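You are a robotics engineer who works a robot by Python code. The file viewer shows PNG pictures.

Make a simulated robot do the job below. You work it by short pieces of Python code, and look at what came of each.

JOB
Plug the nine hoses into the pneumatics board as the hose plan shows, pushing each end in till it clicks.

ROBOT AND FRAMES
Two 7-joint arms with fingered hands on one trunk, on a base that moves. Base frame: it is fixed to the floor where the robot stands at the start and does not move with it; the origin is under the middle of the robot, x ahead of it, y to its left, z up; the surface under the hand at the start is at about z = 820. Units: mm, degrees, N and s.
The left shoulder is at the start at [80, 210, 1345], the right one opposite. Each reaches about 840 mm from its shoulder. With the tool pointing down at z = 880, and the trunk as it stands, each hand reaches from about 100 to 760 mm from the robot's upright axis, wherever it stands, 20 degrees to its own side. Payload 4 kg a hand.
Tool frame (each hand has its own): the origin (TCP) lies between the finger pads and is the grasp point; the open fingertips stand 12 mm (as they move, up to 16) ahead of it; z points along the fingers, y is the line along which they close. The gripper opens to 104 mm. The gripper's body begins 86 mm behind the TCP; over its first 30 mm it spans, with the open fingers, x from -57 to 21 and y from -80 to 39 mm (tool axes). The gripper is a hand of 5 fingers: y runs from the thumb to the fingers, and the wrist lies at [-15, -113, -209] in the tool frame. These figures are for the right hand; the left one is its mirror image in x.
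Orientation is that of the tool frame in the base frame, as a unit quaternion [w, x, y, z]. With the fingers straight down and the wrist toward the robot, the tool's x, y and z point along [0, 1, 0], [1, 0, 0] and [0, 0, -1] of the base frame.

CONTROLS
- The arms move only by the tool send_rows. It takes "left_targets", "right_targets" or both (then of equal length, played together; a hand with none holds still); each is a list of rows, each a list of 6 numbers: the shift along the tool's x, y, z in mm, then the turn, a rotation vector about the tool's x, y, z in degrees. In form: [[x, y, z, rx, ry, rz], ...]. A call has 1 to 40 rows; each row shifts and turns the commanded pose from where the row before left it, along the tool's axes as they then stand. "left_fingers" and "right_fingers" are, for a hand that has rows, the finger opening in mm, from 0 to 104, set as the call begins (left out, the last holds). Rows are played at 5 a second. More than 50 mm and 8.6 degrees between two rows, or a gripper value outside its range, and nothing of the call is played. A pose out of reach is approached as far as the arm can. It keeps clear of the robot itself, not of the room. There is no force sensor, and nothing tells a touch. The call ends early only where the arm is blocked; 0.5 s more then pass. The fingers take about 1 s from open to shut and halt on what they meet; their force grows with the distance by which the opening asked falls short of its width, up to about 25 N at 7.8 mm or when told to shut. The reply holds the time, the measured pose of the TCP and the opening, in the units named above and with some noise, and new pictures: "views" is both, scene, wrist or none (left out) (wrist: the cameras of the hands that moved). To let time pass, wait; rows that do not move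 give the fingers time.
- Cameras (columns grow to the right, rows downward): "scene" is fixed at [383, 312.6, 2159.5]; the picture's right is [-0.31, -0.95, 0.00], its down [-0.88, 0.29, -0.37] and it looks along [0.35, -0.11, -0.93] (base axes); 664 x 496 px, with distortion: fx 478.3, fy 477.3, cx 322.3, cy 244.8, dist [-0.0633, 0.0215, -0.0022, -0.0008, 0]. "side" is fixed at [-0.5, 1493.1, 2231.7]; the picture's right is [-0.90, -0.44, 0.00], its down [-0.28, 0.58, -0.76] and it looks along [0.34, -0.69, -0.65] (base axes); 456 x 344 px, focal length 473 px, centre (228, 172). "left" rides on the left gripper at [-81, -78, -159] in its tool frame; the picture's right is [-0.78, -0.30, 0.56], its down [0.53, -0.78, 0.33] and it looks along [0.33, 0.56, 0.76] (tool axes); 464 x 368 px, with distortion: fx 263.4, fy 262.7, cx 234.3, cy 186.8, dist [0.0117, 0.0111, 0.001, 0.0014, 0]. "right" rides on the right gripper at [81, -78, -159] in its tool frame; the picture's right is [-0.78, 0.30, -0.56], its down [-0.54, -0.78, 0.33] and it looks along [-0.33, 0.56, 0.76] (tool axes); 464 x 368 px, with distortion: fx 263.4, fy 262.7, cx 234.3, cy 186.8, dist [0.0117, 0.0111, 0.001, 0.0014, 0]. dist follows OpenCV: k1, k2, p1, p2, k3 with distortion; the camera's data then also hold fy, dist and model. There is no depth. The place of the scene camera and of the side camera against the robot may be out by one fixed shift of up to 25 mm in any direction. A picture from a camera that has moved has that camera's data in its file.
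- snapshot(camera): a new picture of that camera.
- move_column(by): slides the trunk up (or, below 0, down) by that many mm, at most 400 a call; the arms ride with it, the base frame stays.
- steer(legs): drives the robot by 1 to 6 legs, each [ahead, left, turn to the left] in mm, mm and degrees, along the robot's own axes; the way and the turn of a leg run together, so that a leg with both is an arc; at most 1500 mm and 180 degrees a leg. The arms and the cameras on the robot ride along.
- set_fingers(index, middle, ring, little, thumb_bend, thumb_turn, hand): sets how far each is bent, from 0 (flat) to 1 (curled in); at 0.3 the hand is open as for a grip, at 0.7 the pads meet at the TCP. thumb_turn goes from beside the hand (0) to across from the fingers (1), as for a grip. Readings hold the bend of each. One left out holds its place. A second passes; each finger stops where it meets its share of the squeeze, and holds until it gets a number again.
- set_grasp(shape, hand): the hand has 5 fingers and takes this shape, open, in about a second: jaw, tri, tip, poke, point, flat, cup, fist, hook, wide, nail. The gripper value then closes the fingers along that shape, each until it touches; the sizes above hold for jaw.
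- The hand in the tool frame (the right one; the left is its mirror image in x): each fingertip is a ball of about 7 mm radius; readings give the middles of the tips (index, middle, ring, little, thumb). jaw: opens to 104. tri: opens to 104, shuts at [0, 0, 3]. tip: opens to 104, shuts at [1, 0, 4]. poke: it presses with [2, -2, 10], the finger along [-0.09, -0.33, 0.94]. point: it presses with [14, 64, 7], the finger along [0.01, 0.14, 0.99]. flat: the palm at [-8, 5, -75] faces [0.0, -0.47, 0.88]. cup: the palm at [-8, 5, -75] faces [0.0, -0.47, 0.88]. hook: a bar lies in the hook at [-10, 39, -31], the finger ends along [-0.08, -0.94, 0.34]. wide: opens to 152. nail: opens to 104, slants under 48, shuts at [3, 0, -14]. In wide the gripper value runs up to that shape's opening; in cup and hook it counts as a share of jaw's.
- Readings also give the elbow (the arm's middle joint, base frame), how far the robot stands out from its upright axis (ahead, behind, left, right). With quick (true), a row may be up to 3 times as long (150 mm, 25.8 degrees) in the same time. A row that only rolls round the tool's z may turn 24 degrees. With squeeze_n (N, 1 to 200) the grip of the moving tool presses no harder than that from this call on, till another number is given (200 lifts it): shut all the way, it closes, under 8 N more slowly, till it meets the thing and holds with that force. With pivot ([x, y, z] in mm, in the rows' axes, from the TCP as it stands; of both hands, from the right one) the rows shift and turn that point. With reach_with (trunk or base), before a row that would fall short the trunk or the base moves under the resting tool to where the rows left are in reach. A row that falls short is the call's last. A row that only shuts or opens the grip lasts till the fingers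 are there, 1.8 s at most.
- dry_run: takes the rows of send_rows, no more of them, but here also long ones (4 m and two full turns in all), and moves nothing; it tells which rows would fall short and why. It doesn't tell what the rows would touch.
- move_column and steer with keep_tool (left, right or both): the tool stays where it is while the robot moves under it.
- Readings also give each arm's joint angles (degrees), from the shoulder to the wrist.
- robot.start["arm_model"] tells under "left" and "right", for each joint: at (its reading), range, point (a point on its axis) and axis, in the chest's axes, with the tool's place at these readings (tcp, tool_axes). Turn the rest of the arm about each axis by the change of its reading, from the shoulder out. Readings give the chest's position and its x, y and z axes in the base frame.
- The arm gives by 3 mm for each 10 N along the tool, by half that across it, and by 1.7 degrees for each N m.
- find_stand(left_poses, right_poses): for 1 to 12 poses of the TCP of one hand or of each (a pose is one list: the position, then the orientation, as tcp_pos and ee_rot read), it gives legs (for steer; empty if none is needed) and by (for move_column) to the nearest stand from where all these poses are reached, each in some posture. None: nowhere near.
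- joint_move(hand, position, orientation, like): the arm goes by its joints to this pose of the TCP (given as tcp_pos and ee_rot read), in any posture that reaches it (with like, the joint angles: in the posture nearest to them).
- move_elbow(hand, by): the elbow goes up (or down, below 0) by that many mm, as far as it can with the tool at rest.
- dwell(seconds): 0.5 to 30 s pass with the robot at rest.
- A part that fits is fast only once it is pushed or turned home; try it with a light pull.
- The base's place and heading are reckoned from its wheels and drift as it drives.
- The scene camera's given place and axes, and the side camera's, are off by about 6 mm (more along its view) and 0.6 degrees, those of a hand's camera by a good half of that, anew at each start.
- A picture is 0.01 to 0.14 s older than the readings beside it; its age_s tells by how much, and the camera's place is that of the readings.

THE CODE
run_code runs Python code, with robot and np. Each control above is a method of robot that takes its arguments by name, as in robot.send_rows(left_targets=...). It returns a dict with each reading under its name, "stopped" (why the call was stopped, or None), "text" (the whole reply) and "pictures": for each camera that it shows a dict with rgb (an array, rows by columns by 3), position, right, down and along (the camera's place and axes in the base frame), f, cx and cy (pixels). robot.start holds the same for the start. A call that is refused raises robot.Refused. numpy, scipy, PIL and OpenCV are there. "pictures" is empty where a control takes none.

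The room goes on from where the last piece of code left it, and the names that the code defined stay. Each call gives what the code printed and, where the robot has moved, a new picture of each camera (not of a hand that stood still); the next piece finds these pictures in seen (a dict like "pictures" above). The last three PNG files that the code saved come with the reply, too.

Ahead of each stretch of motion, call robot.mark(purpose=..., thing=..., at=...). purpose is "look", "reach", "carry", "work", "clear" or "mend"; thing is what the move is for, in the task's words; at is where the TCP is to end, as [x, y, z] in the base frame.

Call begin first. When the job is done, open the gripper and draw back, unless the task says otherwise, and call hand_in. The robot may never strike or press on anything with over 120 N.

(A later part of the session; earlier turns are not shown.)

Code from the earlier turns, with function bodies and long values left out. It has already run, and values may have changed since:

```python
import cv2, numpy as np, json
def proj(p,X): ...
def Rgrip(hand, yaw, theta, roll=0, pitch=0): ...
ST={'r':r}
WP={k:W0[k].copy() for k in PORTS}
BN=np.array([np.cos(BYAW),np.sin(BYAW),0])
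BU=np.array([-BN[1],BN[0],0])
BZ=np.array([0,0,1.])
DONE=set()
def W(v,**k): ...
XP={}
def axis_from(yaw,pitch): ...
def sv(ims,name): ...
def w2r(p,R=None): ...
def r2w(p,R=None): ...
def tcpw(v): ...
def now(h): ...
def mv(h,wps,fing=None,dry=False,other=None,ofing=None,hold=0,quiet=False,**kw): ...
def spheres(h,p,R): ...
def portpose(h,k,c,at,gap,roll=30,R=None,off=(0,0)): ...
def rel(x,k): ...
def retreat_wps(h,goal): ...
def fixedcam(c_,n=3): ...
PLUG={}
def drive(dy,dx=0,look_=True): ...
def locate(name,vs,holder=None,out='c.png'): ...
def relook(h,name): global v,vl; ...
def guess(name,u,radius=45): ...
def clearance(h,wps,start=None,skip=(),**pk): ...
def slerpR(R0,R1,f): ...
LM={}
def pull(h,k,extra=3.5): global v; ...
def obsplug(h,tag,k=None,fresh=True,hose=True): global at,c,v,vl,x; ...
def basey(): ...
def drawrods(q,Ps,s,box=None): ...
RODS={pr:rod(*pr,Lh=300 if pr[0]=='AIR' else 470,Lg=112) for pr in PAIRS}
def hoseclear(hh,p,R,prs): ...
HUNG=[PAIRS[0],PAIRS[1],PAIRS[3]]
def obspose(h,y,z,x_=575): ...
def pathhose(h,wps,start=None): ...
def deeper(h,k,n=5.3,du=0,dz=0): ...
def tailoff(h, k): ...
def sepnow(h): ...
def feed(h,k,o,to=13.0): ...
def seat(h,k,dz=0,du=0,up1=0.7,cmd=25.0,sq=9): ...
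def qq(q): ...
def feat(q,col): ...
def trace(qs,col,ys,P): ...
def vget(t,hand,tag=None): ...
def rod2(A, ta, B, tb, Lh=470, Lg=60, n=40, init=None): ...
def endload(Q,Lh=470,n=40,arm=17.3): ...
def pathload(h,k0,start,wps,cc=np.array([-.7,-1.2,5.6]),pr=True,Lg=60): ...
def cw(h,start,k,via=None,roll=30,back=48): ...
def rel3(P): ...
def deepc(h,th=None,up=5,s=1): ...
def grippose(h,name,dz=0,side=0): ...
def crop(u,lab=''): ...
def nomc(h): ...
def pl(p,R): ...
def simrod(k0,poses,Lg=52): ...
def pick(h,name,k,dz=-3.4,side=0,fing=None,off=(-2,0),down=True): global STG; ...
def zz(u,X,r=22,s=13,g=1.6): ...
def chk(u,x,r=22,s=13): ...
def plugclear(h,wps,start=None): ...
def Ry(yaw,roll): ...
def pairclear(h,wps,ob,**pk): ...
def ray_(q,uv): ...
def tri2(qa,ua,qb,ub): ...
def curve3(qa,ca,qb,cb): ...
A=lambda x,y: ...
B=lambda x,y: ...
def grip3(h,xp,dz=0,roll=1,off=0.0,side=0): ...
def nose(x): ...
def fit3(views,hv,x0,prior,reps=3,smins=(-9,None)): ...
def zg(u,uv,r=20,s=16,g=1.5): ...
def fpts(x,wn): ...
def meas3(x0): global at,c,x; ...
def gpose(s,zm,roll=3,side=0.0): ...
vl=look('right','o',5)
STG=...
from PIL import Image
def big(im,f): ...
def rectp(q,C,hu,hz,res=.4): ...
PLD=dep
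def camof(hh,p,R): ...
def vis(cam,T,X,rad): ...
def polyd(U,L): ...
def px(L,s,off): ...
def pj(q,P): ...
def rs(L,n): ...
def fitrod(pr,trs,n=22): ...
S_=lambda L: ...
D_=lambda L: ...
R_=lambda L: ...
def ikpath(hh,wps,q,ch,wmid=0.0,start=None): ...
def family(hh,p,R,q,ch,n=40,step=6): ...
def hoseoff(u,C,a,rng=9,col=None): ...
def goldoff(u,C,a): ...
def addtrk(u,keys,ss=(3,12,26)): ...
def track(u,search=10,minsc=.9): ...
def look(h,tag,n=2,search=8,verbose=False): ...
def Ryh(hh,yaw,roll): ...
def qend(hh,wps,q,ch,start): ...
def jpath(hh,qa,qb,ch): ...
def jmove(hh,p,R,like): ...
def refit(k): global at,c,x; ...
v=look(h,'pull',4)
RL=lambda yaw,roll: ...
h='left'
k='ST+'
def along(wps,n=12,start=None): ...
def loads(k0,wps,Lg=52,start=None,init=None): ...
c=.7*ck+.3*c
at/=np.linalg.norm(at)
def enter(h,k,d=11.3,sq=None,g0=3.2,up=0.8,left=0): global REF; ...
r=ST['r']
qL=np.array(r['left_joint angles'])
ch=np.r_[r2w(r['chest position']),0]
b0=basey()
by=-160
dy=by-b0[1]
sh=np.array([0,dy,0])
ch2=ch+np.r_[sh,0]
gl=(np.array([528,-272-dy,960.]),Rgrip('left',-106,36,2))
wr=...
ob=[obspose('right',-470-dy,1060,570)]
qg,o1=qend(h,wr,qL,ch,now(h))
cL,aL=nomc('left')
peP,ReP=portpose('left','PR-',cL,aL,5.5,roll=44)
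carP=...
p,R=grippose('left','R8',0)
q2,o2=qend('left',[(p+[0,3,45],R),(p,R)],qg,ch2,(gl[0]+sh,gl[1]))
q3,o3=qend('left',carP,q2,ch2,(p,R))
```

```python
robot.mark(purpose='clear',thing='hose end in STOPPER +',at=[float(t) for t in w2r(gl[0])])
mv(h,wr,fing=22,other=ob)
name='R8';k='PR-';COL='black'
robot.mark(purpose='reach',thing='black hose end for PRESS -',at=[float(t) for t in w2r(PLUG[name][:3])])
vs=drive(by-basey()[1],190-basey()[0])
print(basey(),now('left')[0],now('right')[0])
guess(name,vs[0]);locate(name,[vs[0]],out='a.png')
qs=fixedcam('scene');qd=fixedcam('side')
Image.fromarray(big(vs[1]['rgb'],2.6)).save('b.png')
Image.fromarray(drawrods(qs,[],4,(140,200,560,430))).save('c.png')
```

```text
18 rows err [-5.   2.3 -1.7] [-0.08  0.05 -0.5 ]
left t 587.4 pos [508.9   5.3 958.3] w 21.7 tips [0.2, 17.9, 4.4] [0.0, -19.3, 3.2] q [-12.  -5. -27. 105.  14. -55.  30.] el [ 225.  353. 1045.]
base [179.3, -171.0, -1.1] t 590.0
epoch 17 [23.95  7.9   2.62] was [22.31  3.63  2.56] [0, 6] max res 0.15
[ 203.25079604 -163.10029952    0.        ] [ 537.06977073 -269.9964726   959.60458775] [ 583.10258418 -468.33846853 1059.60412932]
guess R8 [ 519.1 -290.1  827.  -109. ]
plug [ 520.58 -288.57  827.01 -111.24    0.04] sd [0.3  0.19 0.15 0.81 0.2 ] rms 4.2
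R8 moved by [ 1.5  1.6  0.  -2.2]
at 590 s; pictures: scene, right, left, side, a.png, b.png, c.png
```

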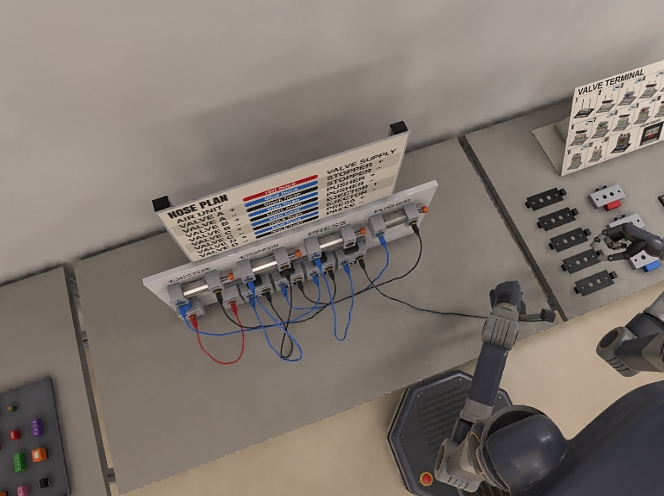

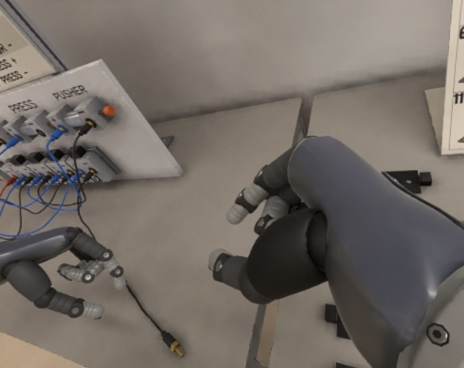

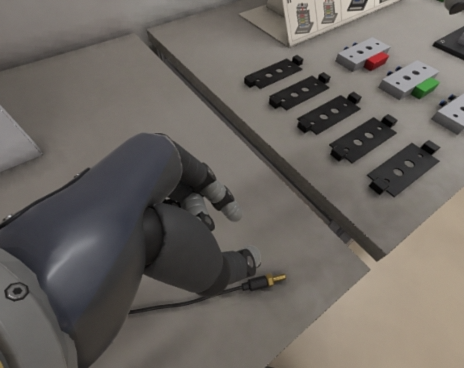

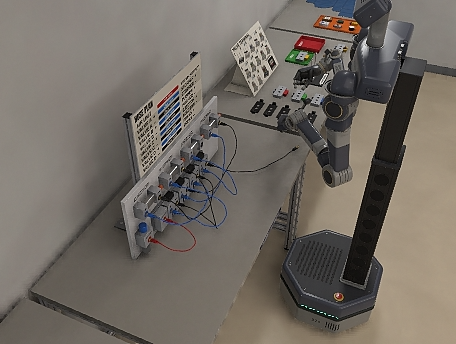

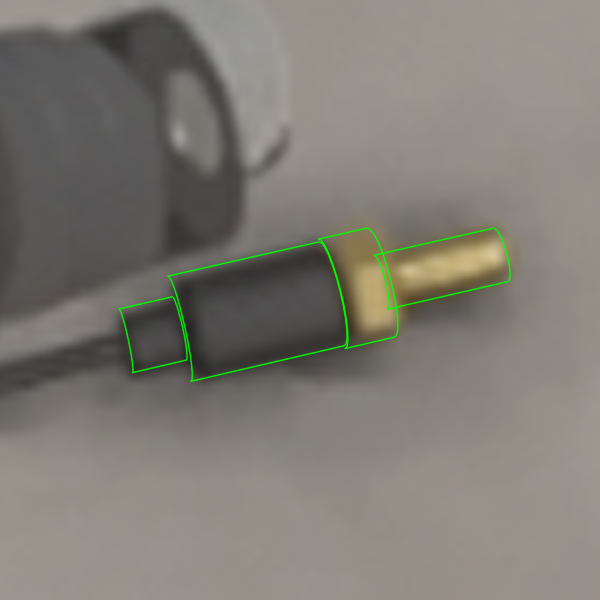

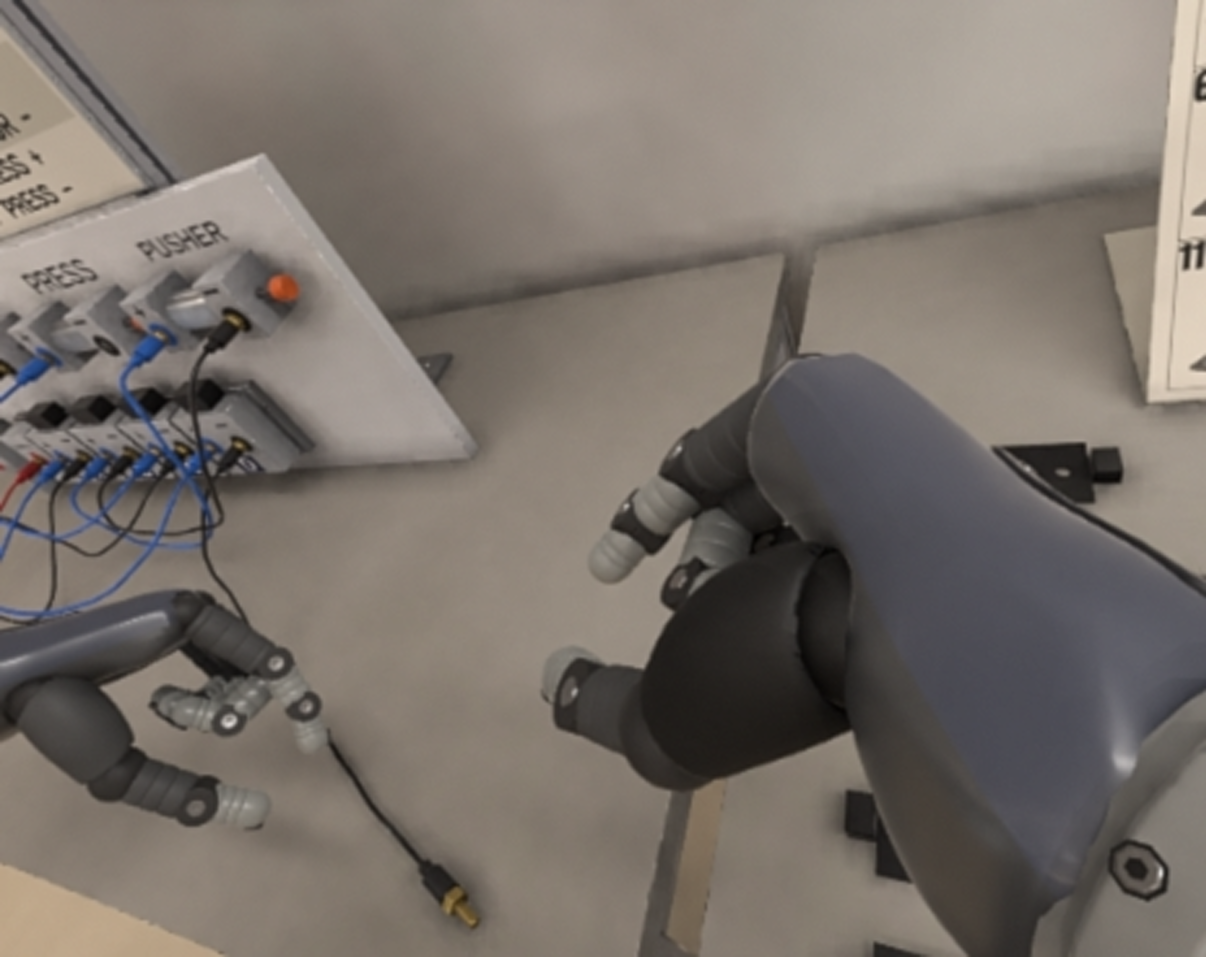

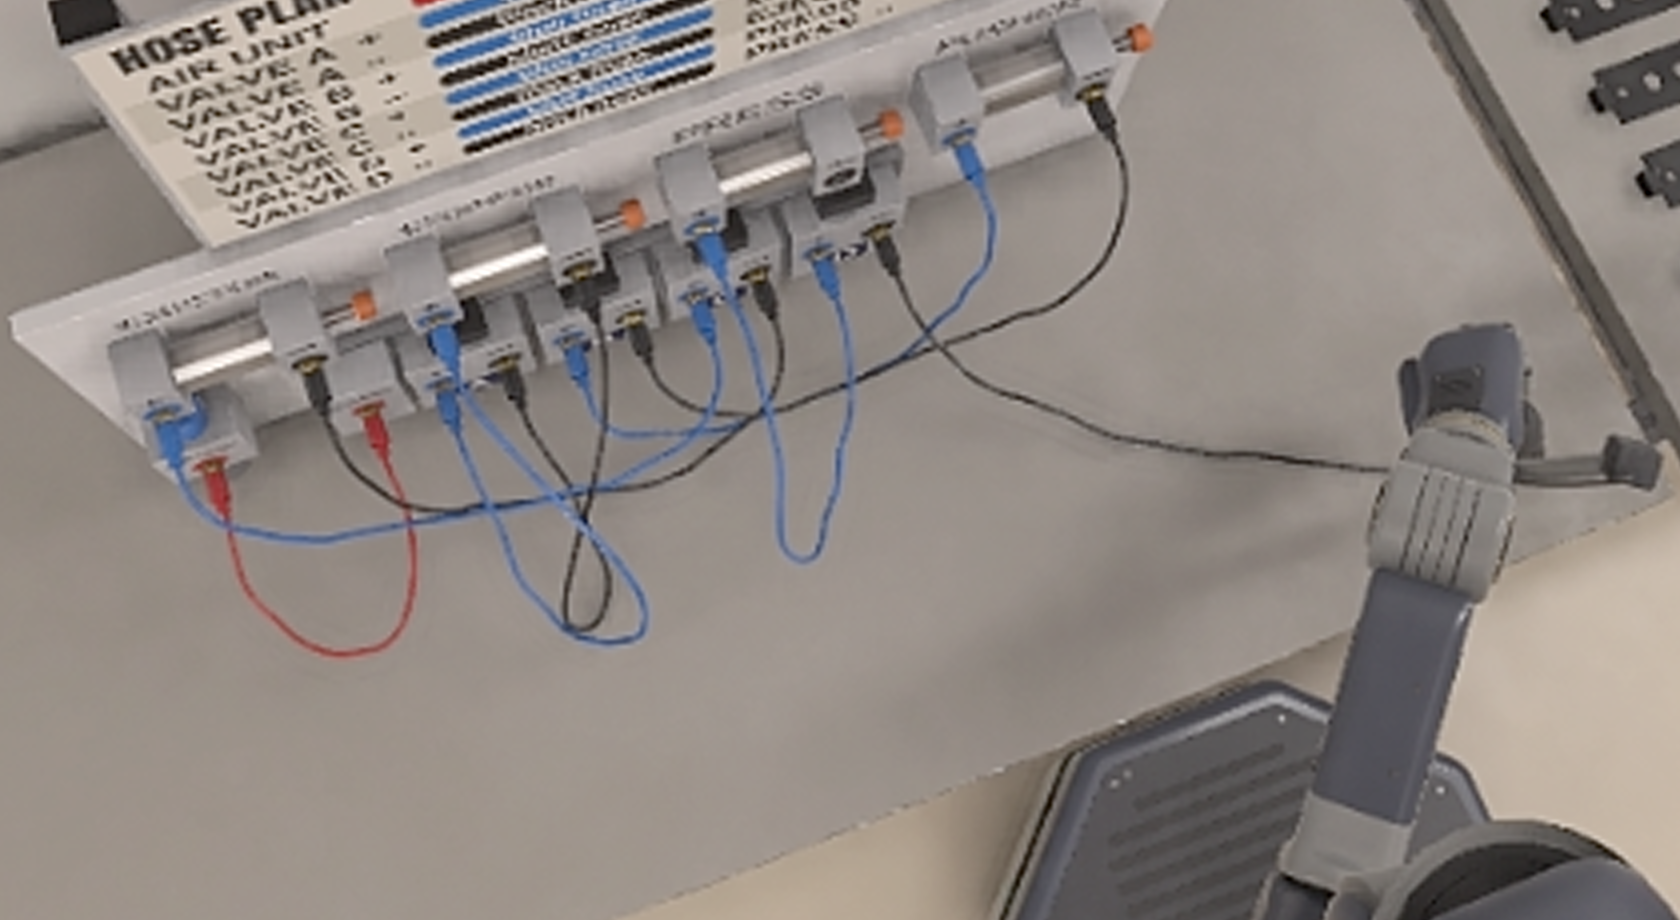

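```python
p,R=grippose(h,name,16);wps=[(p+[3,4,40],R),(p,R)]
clearance(h,wps);d_=mv(h,wps,dry=True)
if 'every row' in d_['text']:
    mv(h,wps,fing=19,squeeze_n=5);relook(h,name)
```

```text
clear: board (222.1, 0, 9) table 18 other hand 201 plugs (226.7, 'PU-', 0, 9)
5 rows: every row is in reach
5 rows err [ 0.2  1.4 -0.2] [-0.08  0.03 -0.26]
left t 591.4 pos [ 493.5 -305.2  848.2] w 19.2 tips [-0.2, 15.4, 3.6] [0.2, -16.6, 3.6] q [-15.  -4. -29.  86.  13. -40.  24.] el [ 230.   58. 1046.]
FEW LANDMARKS left []
plug [ 520.61 -289.8   827.02 -110.54    0.1 ] sd [0.2  0.13 0.15 0.58 0.2 ] rms 5.4
R8 moved by [ 0.  -1.2  0.   0.7]
at 591 s; pictures: scene, left, side, c.png
```

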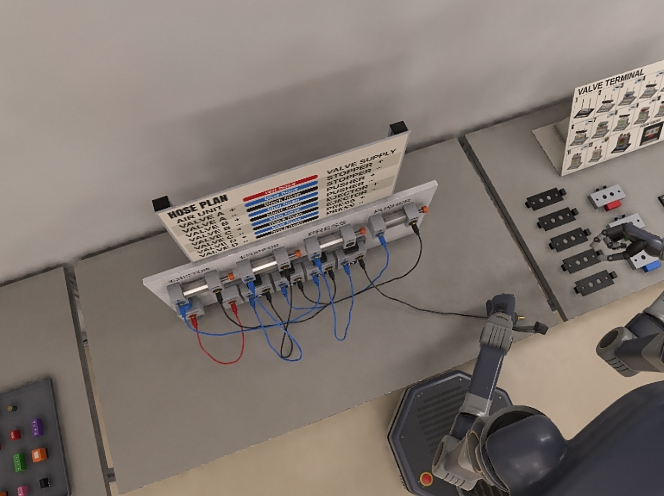

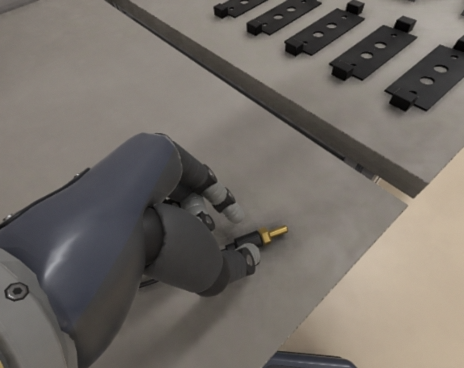

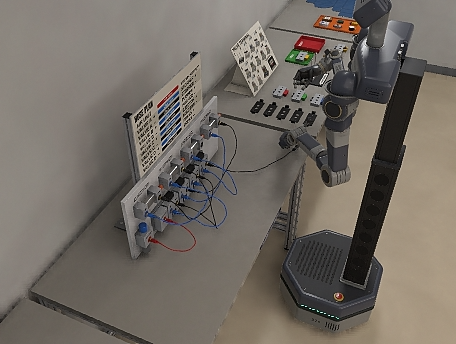

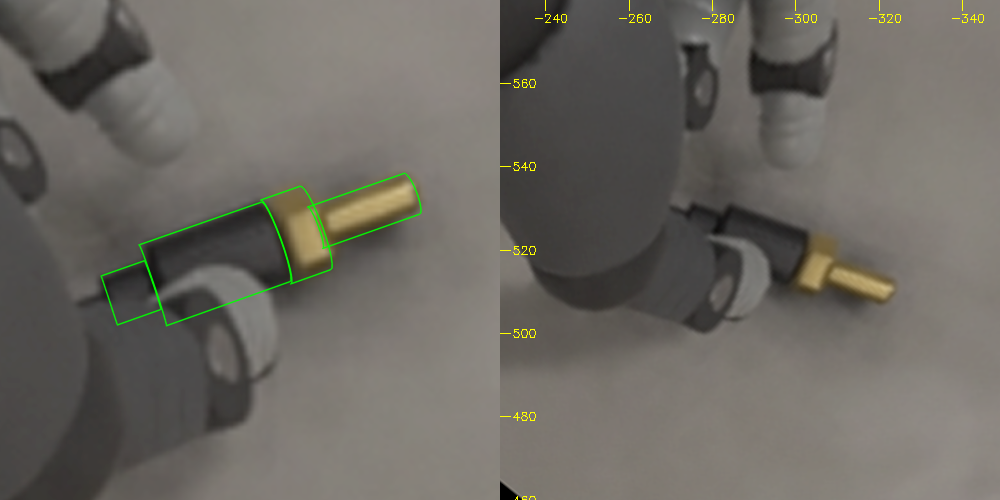

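```python
ok=pick(h,name,k,dz=-3.6,side=1.0,off=(1,4))
sv([crop(vget(565.0,'left'),'R9'),crop(v,'now')],'a.png')
```

```text
3 rows err [-1.3  1.   2.5] [ 0.09 -0.54  0.22]
left t 592.5 pos [ 491.  -306.4  831.3] w 19.2 tips [-2.0, 15.3, 3.9] [0.2, -16.6, 3.6] q [-15.  -4. -30.  83.  11. -36.  26.] el [ 229.   65. 1048.]
tilt x1e4: 3  side -1 [179.9, -169.6, 1344.7]
FEW LANDMARKS left []
tcp [ 0.4 -0.   5.8] z 834.6
plug [ 521.1  -290.46  827.05 -110.57    0.14] sd [0.19 0.13 0.15 0.53 0.2 ] rms 5.1
in hand [-1.   0.7  9.3] theta 29.8 yaw -0.3 below tips 4.7 ahead 2.8 side 1.4 sep 31.9
height 833.0 touch 3.0
1 rows err [-0.7  1.8 -2.2] [ 0.11 -0.13 -0.08]
tilt x1e4: 7  side -1 [179.3, -169.2, 1343.2]
left t 594.4 pos [ 493.7 -306.2  832.5] w 10.5 tips [-2.2, 11.3, 4.3] [0.0, -13.0, 3.1] q [-15.  -4. -30.  82.  12. -35.  26.] el [ 231.   59. 1046.]
[0.66, 0.96, 0.99, 0.99, 0.65, 1.0]
tilt x1e4: 1  side -1 [180.3, -168.5, 1343.4]
3 rows err [-2.3  0.5 -4. ] [ 0.27  0.34 -0.21]
left t 595.5 pos [ 492.6 -301.6  843.5] w 10.5 tips [-1.6, 10.4, 4.1] [-1.0, -14.0, 2.5] q [-15.  -4. -29.  86.  11. -38.  25.] el [ 228.   61. 1047.]
FEW LANDMARKS left []
plug [ 519.59 -283.68  838.38 -111.1    -0.09] sd [0.2  0.15 0.29 0.53 0.37] rms 5.0
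in hand [-2.  -1.9  6.1] theta 29.8 yaw -0.8 below tips 2.1 ahead 2.0 side -0.1 sep 24.4
at 595 s; pictures: scene, left, side, c.png, a.png
```

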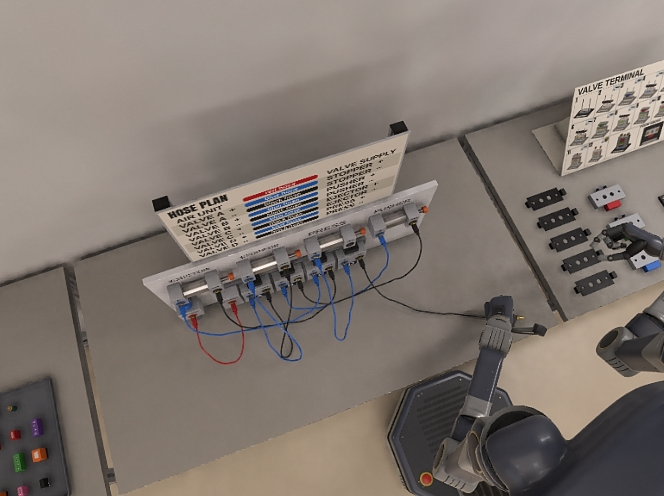

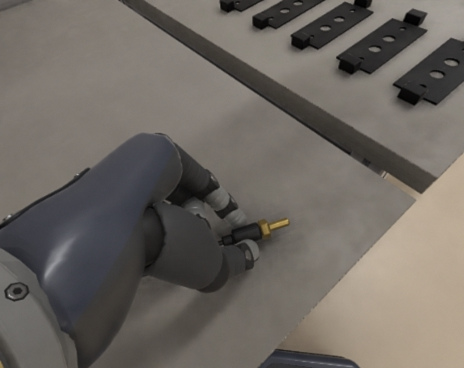

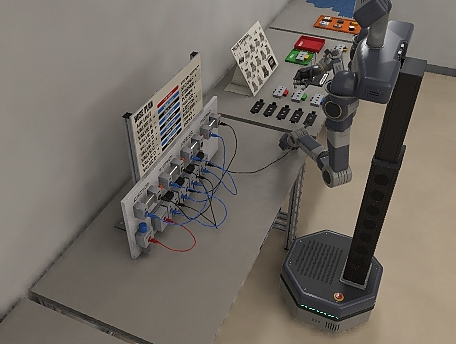

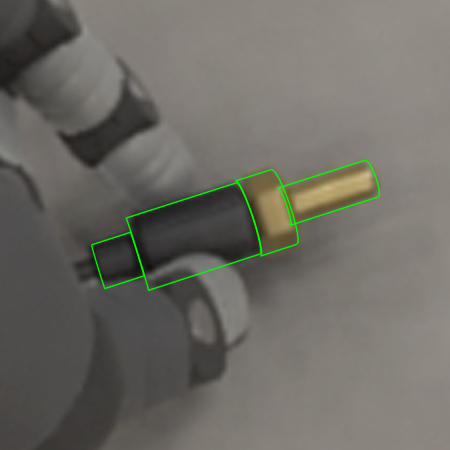

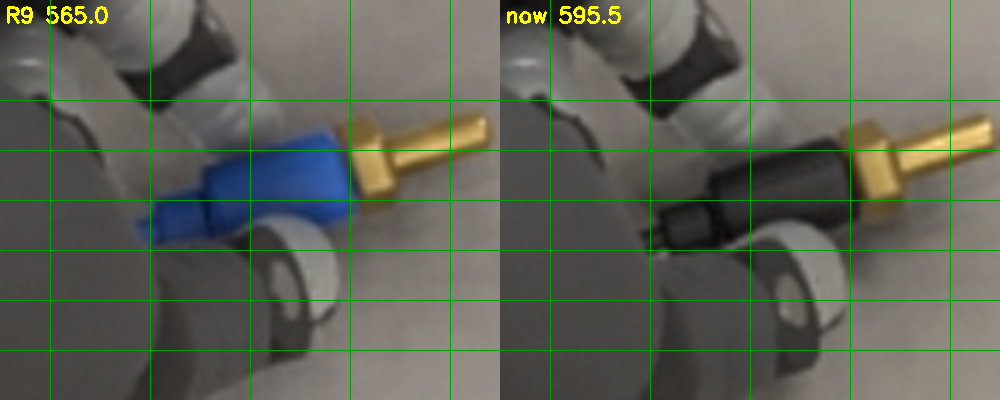

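```python
a0,c0=at.copy(),c.copy();p0,R0=now(h)
r=ST['r'];qL=np.array(r['left_joint angles']);ch=np.r_[r2w(r['chest position']),0]
pe,Re=portpose(h,k,c,at,5.5,roll=44)
wps1=[(np.array([536,-262,868.]),Ry(-95,8)),(np.array([556,-190,905.]),Ry(-64,21)),(np.array([562,-70,965.]),Ry(-28,35))]
wps2=[(np.array([615,60,1030.]),Ry(-7,42)),(pe-BN*35+[0,0,-2],Re),(pe,Re)]
w=wps1+wps2
Ps_=loads('D-',w);pathhose(h,w);plugclear(h,w);mv(h,w,dry=True);clearance(h,wps2,start=wps1[-1])
ob=[(np.array([590,-400,1058.]),obspose('right',0,0)[1]),obspose('right',-215,1045,585)]
pathhose('right',ob);pc=pairclear(h,wps1,ob,vmm=28,vdeg=7.5);d_=mv(h,wps1,dry=True,other=ob,vmm=28,vdeg=7.5)
for roll in (36,44,50):
    p_,R_2=portpose('left','PR-',c,at,-5,roll=roll);X,rad=spheres('left',p_,R_2)
    print(roll,hoseclear('left',p_,R_2,HUNG),[(kk,(np.linalg.norm((X-WP[kk])+np.outer(np.clip(-(X-WP[kk])@BN,0,36),BN),axis=1)-rad-6.5).min().round()) for kk in('PR+','PU+')])
```

```text
pinch [-22, -28, -32, -34, -36, -38, -39, -41, -42, -43, -44, -45, -46, -48, -49, -50, -48, -45, -43, -41, -40]
cross [-4, -6, -8, -9, -11, -13, -15, -17, -19, -22, -24, -26, -29, -31, -34, -38, -39, -42, -47, -52, -58]
xmin [525, 530, 533, 537, 539, 537, 534, 529, 524, 519, 514, 511, 508, 510, 518, 529, 539, 558, 587, 614, 642] ymax [83, 83, 83, 83, 83, 83, 83, 83, 83, 83, 83, 83, 83, 83, 83, 83, 85, 87, 114, 136, 157]
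left hose clearance along path [217, 217, 208, 197, 183, 170, 159, 147, 134, 124, 118, 118, 121, 119, 106, 104, 90, 62, 37, 24, 22, 23]
plug-hose clearance [325, 315, 303, 289, 274, 259, 242, 227, 212, 195, 175, 154, 130, 106, 86, 82, 67, 54, 59, 68, 71, 72]
22 rows: every row is in reach
clear: board (33.0, 9, 4) table 133 other hand 382 plugs (36.7, 'PR+', 9, 3)
right hose clearance along path [420, 393, 360, 329, 298, 268, 240, 219, 210]
hands apart [203, 183, 161, 144, 131, 122, 117, 117, 124, 134, 142, 138, 134, 133]
14 rows: every row is in reach
36 [(32, 'D+', 9), (64, 'B+', 4), (103, 'A-', 3)] [('PR+', np.float64(39.0)), ('PU+', np.float64(59.0))]
44 [(23, 'D+', 3), (65, 'B+', 4), (94, 'A-', 3)] [('PR+', np.float64(30.0)), ('PU+', np.float64(61.0))]
50 [(14, 'D+', 3), (67, 'B+', 4), (88, 'A-', 3)] [('PR+', np.float64(23.0)), ('PU+', np.float64(62.0))]
at 595 s; pictures: scene, side
```

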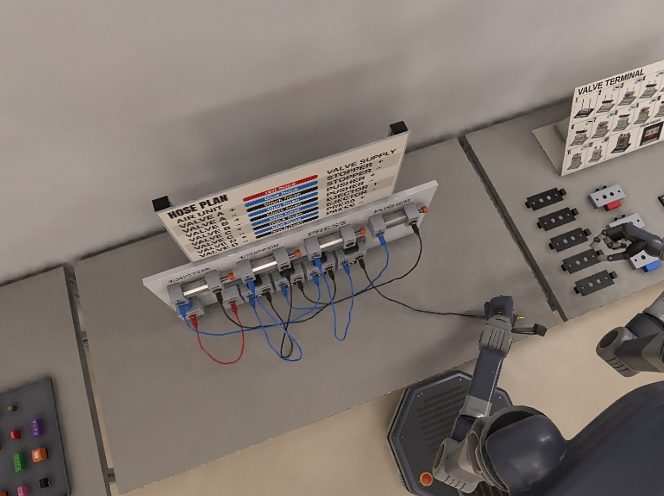

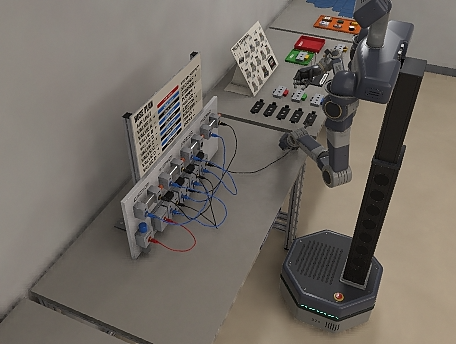

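```python
pe,Re=portpose(h,k,c,at,5.5,roll=42)
ob=[(np.array([590,-400,1058.]),obspose('right',0,0)[1]),obspose('right',-185,1040,582)]
pc=pairclear(h,wps1,ob,vmm=28,vdeg=7.5);d_=mv(h,wps1,dry=True,other=ob,vmm=28,vdeg=7.5)
if 'every row' in d_['text'] and pc>50:
    robot.mark(purpose='carry',thing='black hose end to PRESS -',at=[float(t) for t in w2r(pe)])
    mv(h,wps1,other=ob,vmm=28,vdeg=7.5,squeeze_n=8)
    cs,ats=c.copy(),at.copy();obsplug(h,'mid');STG.append(v);print('sep',sepnow(h));sv([crop(w_) for w_ in STG],'a.png')
```

```text
hands apart [202, 181, 157, 138, 122, 111, 104, 102, 108, 117, 117, 112, 107, 104]
14 rows: every row is in reach
14 rows err [-2.1  1.1 -0.3] [ 0.21  0.11 -0.1 ]
left t 599.4 pos [539.9 -93.2 964.7] w 9.4 tips [-1.6, 10.4, 4.1] [-0.3, -13.8, 3.2] q [  3. -14. -20. 122.  -4. -85.  93.] el [ 172.   44. 1053.]
FEW LANDMARKS left []
body only: yaw -30.4 pitch 8.8 | hose line: score 0.55 offset -3.5 slope -0.02
in hand [-2.9 -2.1  4.8] theta 27.7 yaw -3.3 below tips 0.1 ahead 2.3 side -0.4 sep 24.2 sd [0.1 0.1 0.2 0.4 0.6]
sep 24.25159788550025
at 599 s; pictures: scene, right, left, side, c.png, a.png
```

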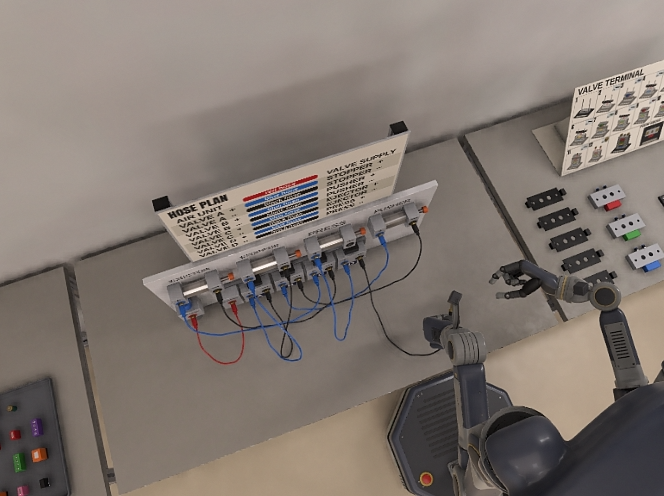

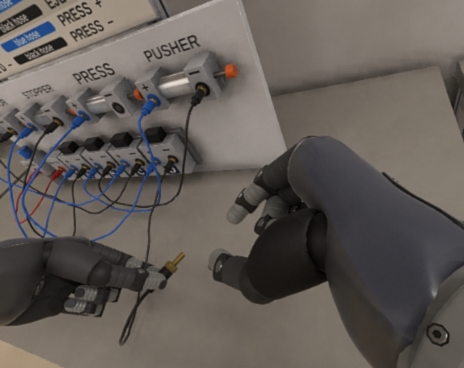

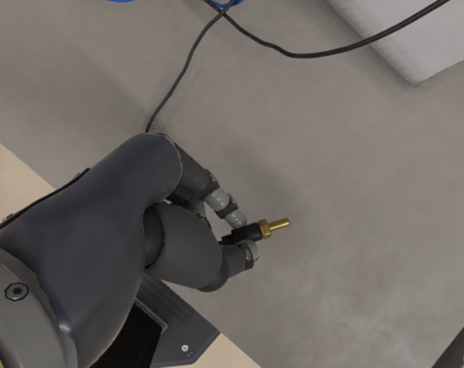

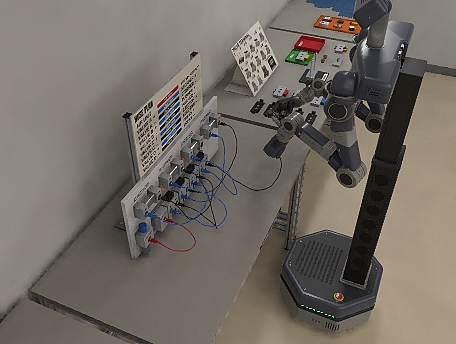

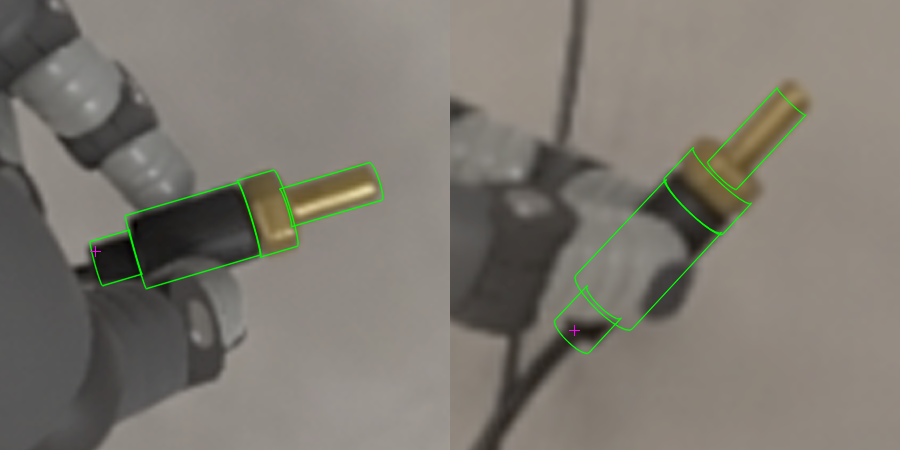

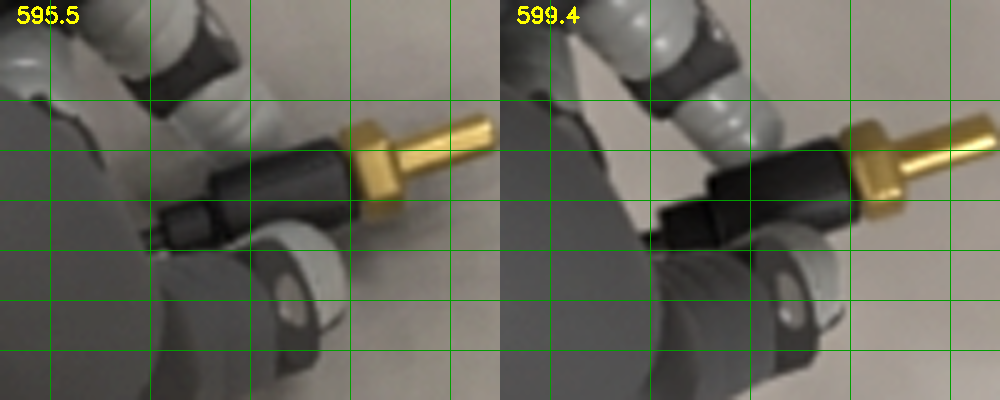

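```python
c=(c+cs)/2;at=at+ats;at/=np.linalg.norm(at)
pe,Re=portpose(h,k,c,at,7,roll=42)
wps2=[(np.array([615,60,1030.]),Ry(-7,41)),(pe-BN*35+[0,0,-1],Re),(pe+[0,0,1],Re)]
pathhose(h,wps2);plugclear(h,wps2);d_=mv(h,wps2,dry=True)
if 'every row' in d_['text']:
    mv(h,wps2,vmm=28,vdeg=7,squeeze_n=8.5)
    obsplug(h,'pre',k);STG.append(v);print('sep',sepnow(h),list(v['obs']));sv([crop(w_) for w_ in STG[-3:]],'a.png')
```

```text
left hose clearance along path [122, 115, 108, 104, 87, 61, 39, 28, 27, 27]
plug-hose clearance [117, 99, 87, 83, 66, 54, 60, 68, 71, 72]
10 rows: every row is in reach
14 rows err [ 1.2 -0.  -1.8] [-0.09  0.31 -0.03]
left t 602.7 pos [ 752.1   89.1 1036.3] w 8.6 tips [-0.9, 10.4, 4.8] [-0.8, -13.2, 2.7] q [  15.   32.   -3.   89.    6. -100.  101.] el [ 399.   76. 1078.]
body only: yaw 2.9 pitch 13.6 | hose line: score 0.18 offset -9.3 slope -0.14
in hand [-2.7 -0.8  5.3] theta 27.2 yaw -4.6 below tips 0.5 ahead 2.3 side 0.6 sep 23.6 sd [0.1 0.2 0.2 0.5 0.5]
PR- tip: depth -3.6 left 0.0 up 1.2 | yaw -0.9 pitch 2.8
sep 23.693459012985 ['PR-', 'mPR+', 'mPR-', 'tP', 'tR', 'tE']
at 603 s; pictures: scene, left, side, c.png, a.png
```

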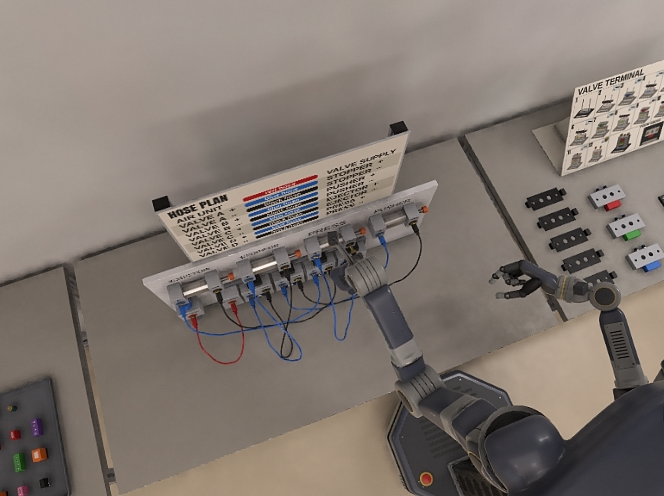

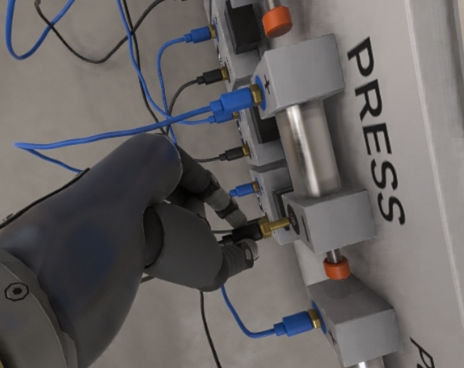

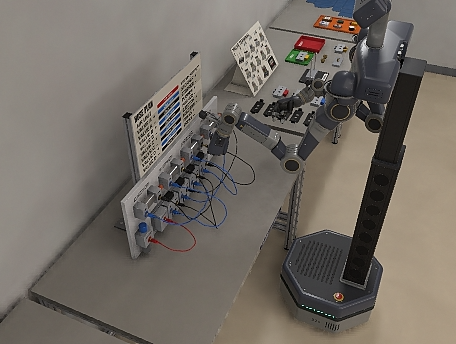

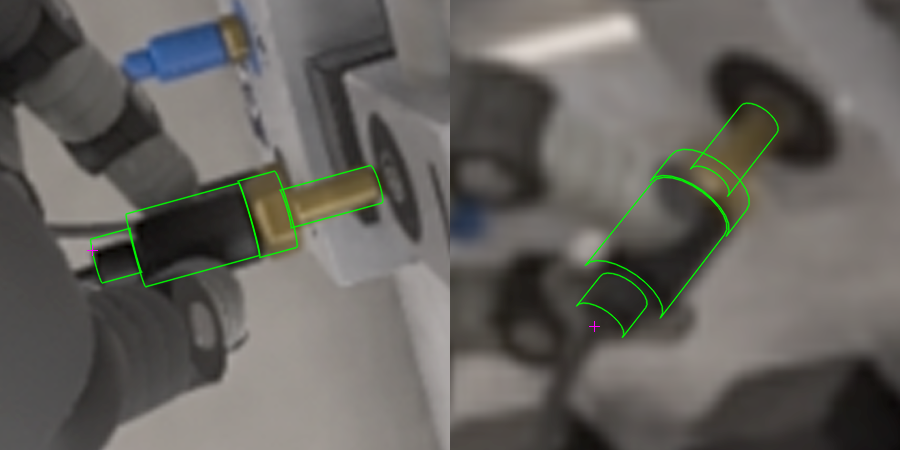

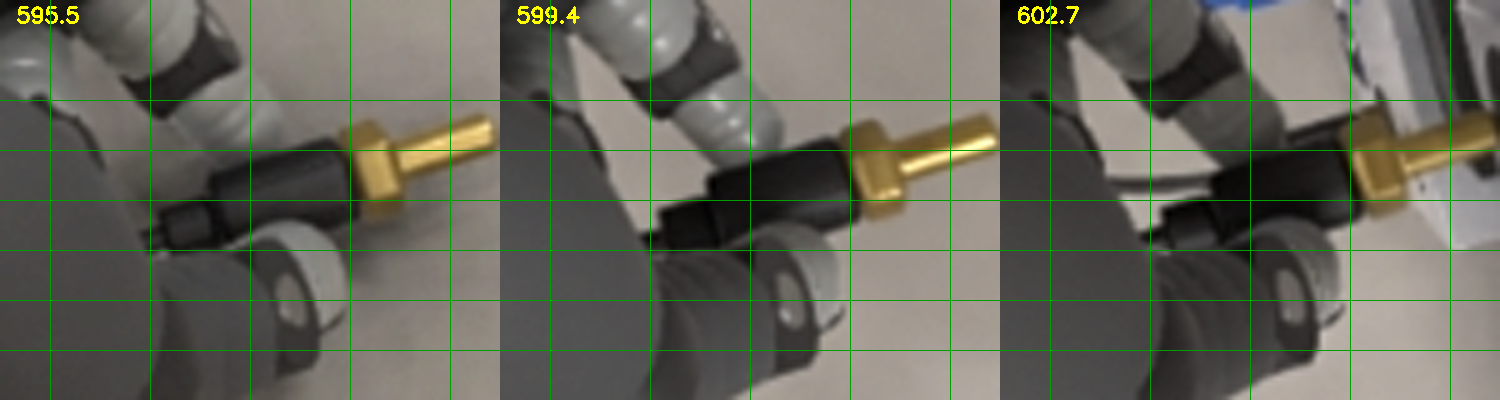

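```python
u1=STG[-2];pw1,Rw1=tcpw(u1);a1=Rw1@ats
x1,sd=fit3([u1],u1,np.r_[pw1+Rw1@cs,np.degrees(np.arctan2(a1[1],a1[0])),np.degrees(np.arcsin(a1[2]))],lambda x:np.array([(Rw1.T@(x[:3]-pw1)-cs)[2]/.5,np.degrees((Rw1.T@axis_from(*x[3:5])-ats)[2])/1.]),smins=(2,))
a1=axis_from(*x1[3:]);uvA=proj(W(u1),np.array([x1[:3]+a1*s_ for s_ in(25,-14)]))
def shift(ua,ub,uv,hw,hh_):
    S=6;f_=lambda u,w,h_:cv2.warpAffine(u['rgb'].astype(np.float32),np.array([[S,0,(w-uv[0])*S],[0,S,(h_-uv[1])*S]]),(int(2*w*S+1),int(2*h_*S+1)),flags=cv2.INTER_CUBIC)
    return f_(ua,hw,hh_),f_(ub,hw,hh_)
def zoomdots(u,x,half=30,S=14,g=1.3):
    q=W(u);uv=proj(q,x[:3]+6*axis_from(*x[3:]))[0];x0_,y0_=int(uv[0])-half,int(uv[1])-half
    im=cv2.resize(np.clip(255*(u['rgb'][y0_:y0_+2*half,x0_:x0_+2*half]/255.)**.7*g,0,255).astype(np.uint8),(800,800),interpolation=cv2.INTER_LANCZOS4).copy();S=400/half
    for s_ in (33,25,17,10,-10,-17.3,-25,-35):
        u_=(proj(q,x[:3]+axis_from(*x[3:])*s_)[0]-[x0_,y0_]+.5)*S-.5;cv2.circle(im,tuple(int(t) for t in u_),3,(0,255,0),-1)
    return im
pw,Rw=tcpw(v);c1=Rw1.T@(x1[:3]-pw1);at1=Rw1.T@a1;a=Rw@at1
xt=np.r_[pw+Rw@c1,np.degrees(np.arctan2(a[1],a[0])),np.degrees(np.arcsin(a[2]))];print(c1,at1);rel(xt,k)
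sv([zoomdots(u1,x1,42),zoomdots(v,xt,42)],'a.png');sv([zoomdots(vl,xt,22)],'b.png')
```

```text
[-1.87681343 -1.98765962  6.06048823] [-0.88463412 -0.03298896  0.46511741]
PR- tip: depth -3.8 left -0.6 up -0.0 | yaw 0.8 pitch 0.6
at 603 s; pictures: a.png, b.png
```

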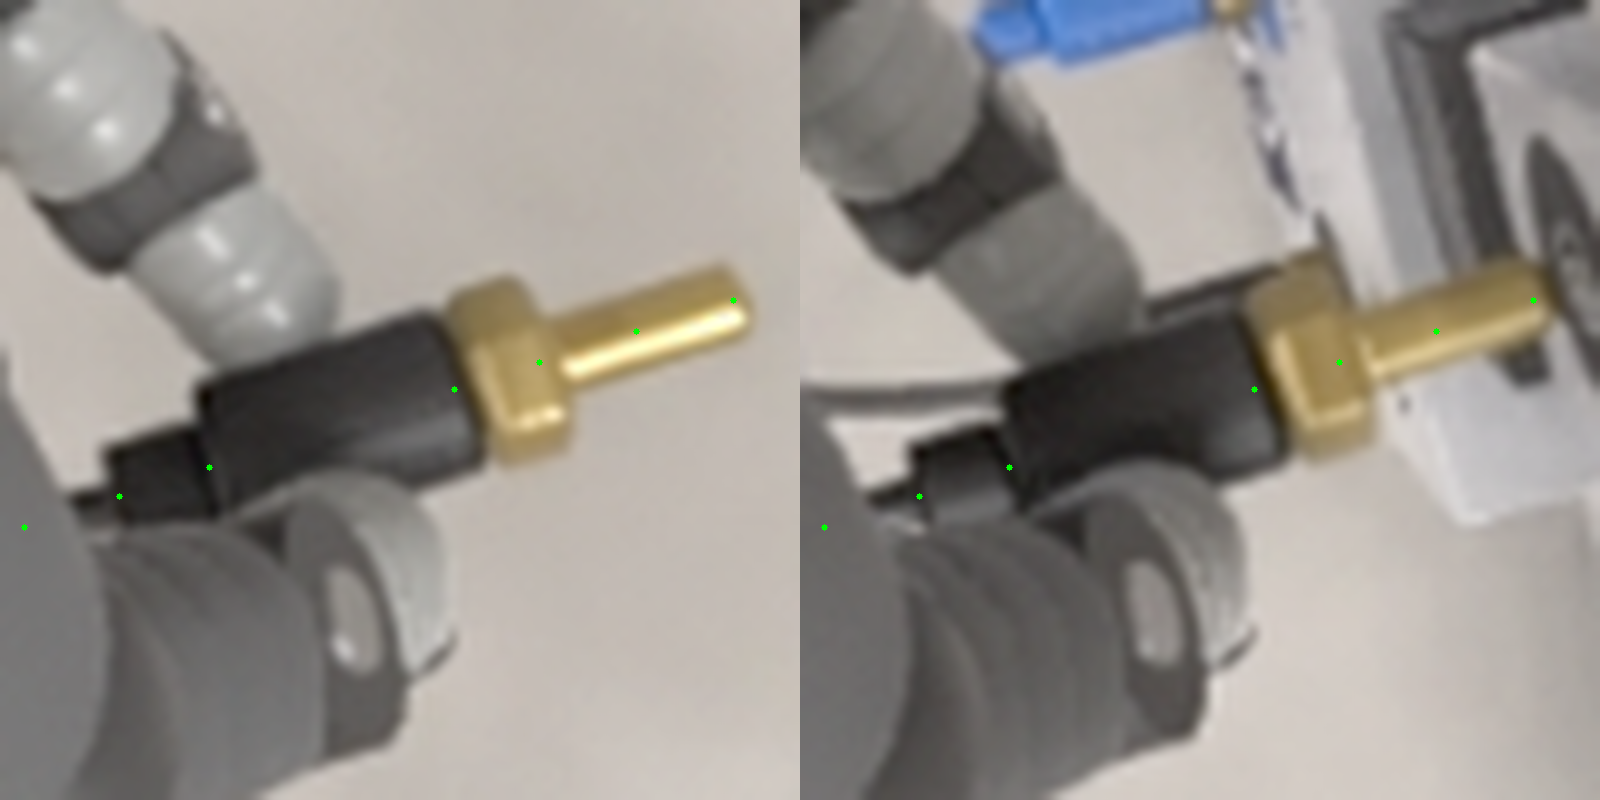

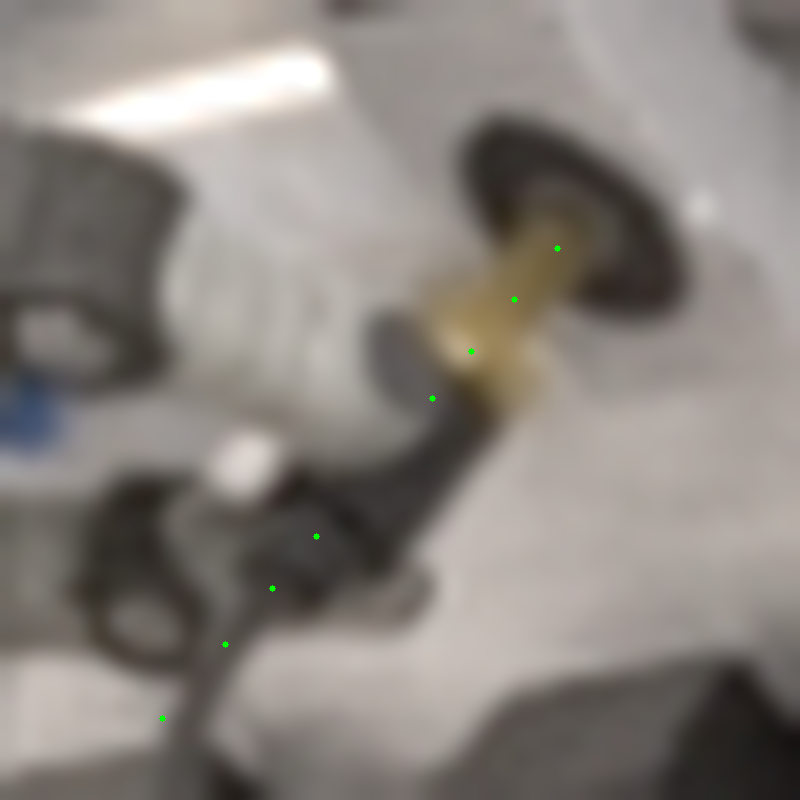

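```python
x=xt.copy();x[:3]+=Rw[:,1]*0.2;x[3]+=.2;x[4]+=.2;c=Rw.T@(x[:3]-pw);at=Rw.T@axis_from(*x[3:]);rel(x,k)
addtrk(v,['PR+','PU+'])
qa=W(v);C=WP['PR+']+BN*PLD+BU*30+BZ*50
for n_,u_ in[('tS1',-97.5),('tS2',-117)]:
    XP[n_]=C+BU*u_+BZ*1;LM[n_]=('PR+',0,0,10.5,13,rectp(qa,XP[n_],10.5,13,.5).astype(np.float32))
d=enter(h,k,9,g0=3.2,up=1.2,left=-1.2);print(v['tips'][[0,4]],list(v['obs']))
STG.append(v);sv([crop(w_) for w_ in STG[-2:]],'a.png')
```

```text
PR- tip: depth -3.8 left -0.3 up -0.1 | yaw 1.0 pitch 0.8
5 rows err [-2.8  0.   1.6] [-0.37  0.26 -0.05]
PR- depth 5.3 | tips behind centre 1.0 left 0.5 up 2.7 sep 24.5 tilt x1e4: 7  side 0 [180.9, -167.7, 1343.8]
  hose line score 0.42 -> tail up 3.1 (pitch -3.9) slope 0.08
[[ -0.9  11.    4.3]
 [  0.4 -13.5   3.5]] ['PR-', 'mPR+', 'tP', 'tR', 'tE', 'tS1', 'tS2']
at 604 s; pictures: scene, left, side, b.png, a.png
```

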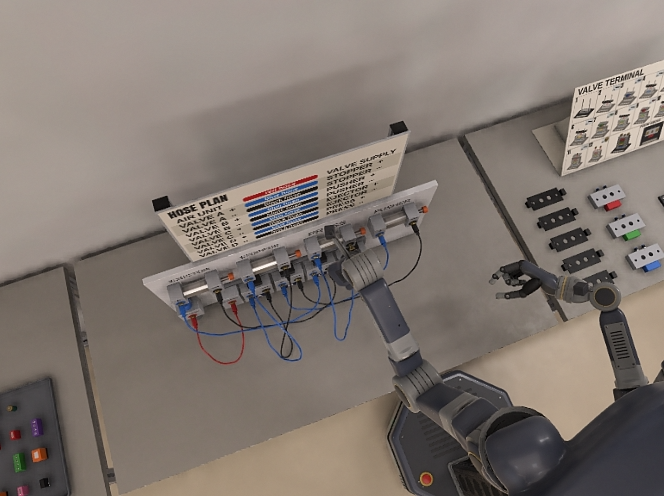

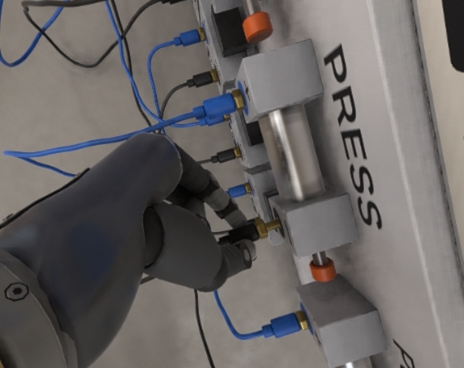

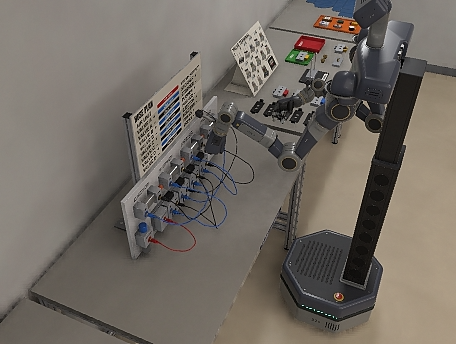

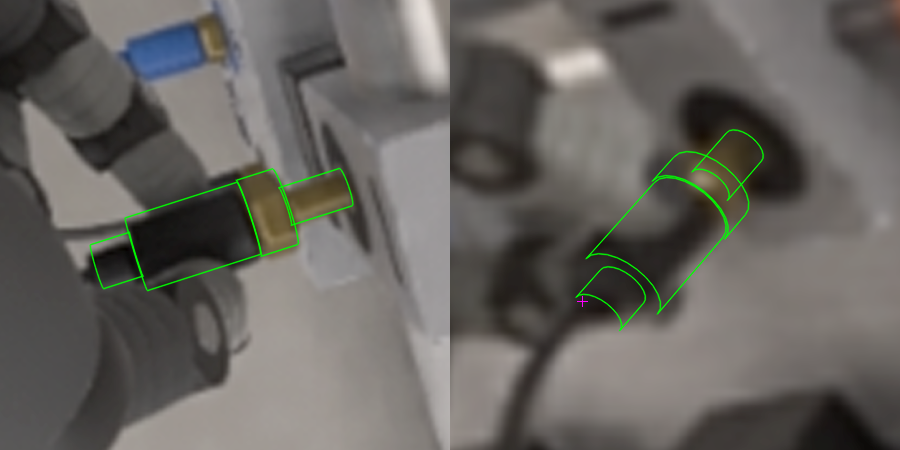

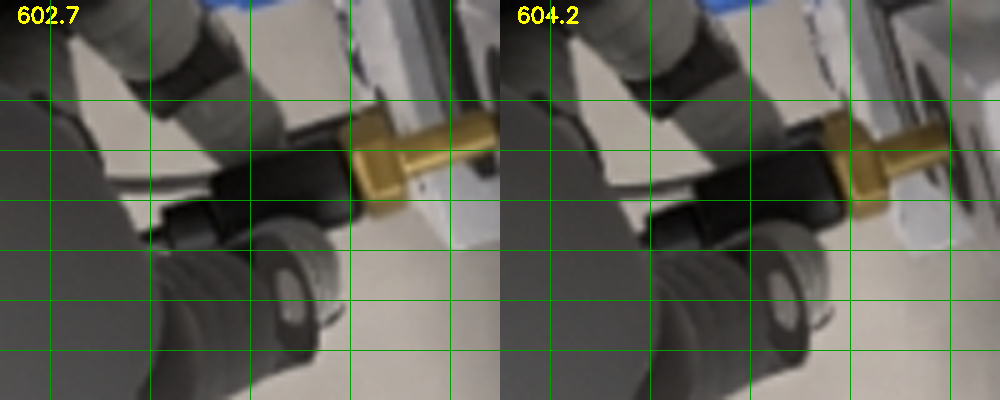

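```python
d=deeper(h,k,3.2,0.2,-1.2);print(list(v['obs']),v['tips'][[0,4]])
```

```text
2 rows err [-0.6 -0.2 -1. ] [-0.16  0.18 -0.09]
PR- depth 9.0 | tips behind centre 1.7 left 0.3 up 2.0 sep 24.8 tilt x1e4: 5  side 0 [181.2, -167.7, 1343.8]
  hose line score 0.45 -> tail up 2.3 (pitch -3.2) slope 0.18
['PR-', 'mPR+', 'tP', 'tR', 'tE', 'tS1', 'tS2'] [[ -0.9  11.    4.3]
 [  1.5 -13.6   1.9]]
at 605 s; pictures: scene, left, side, a.png
```

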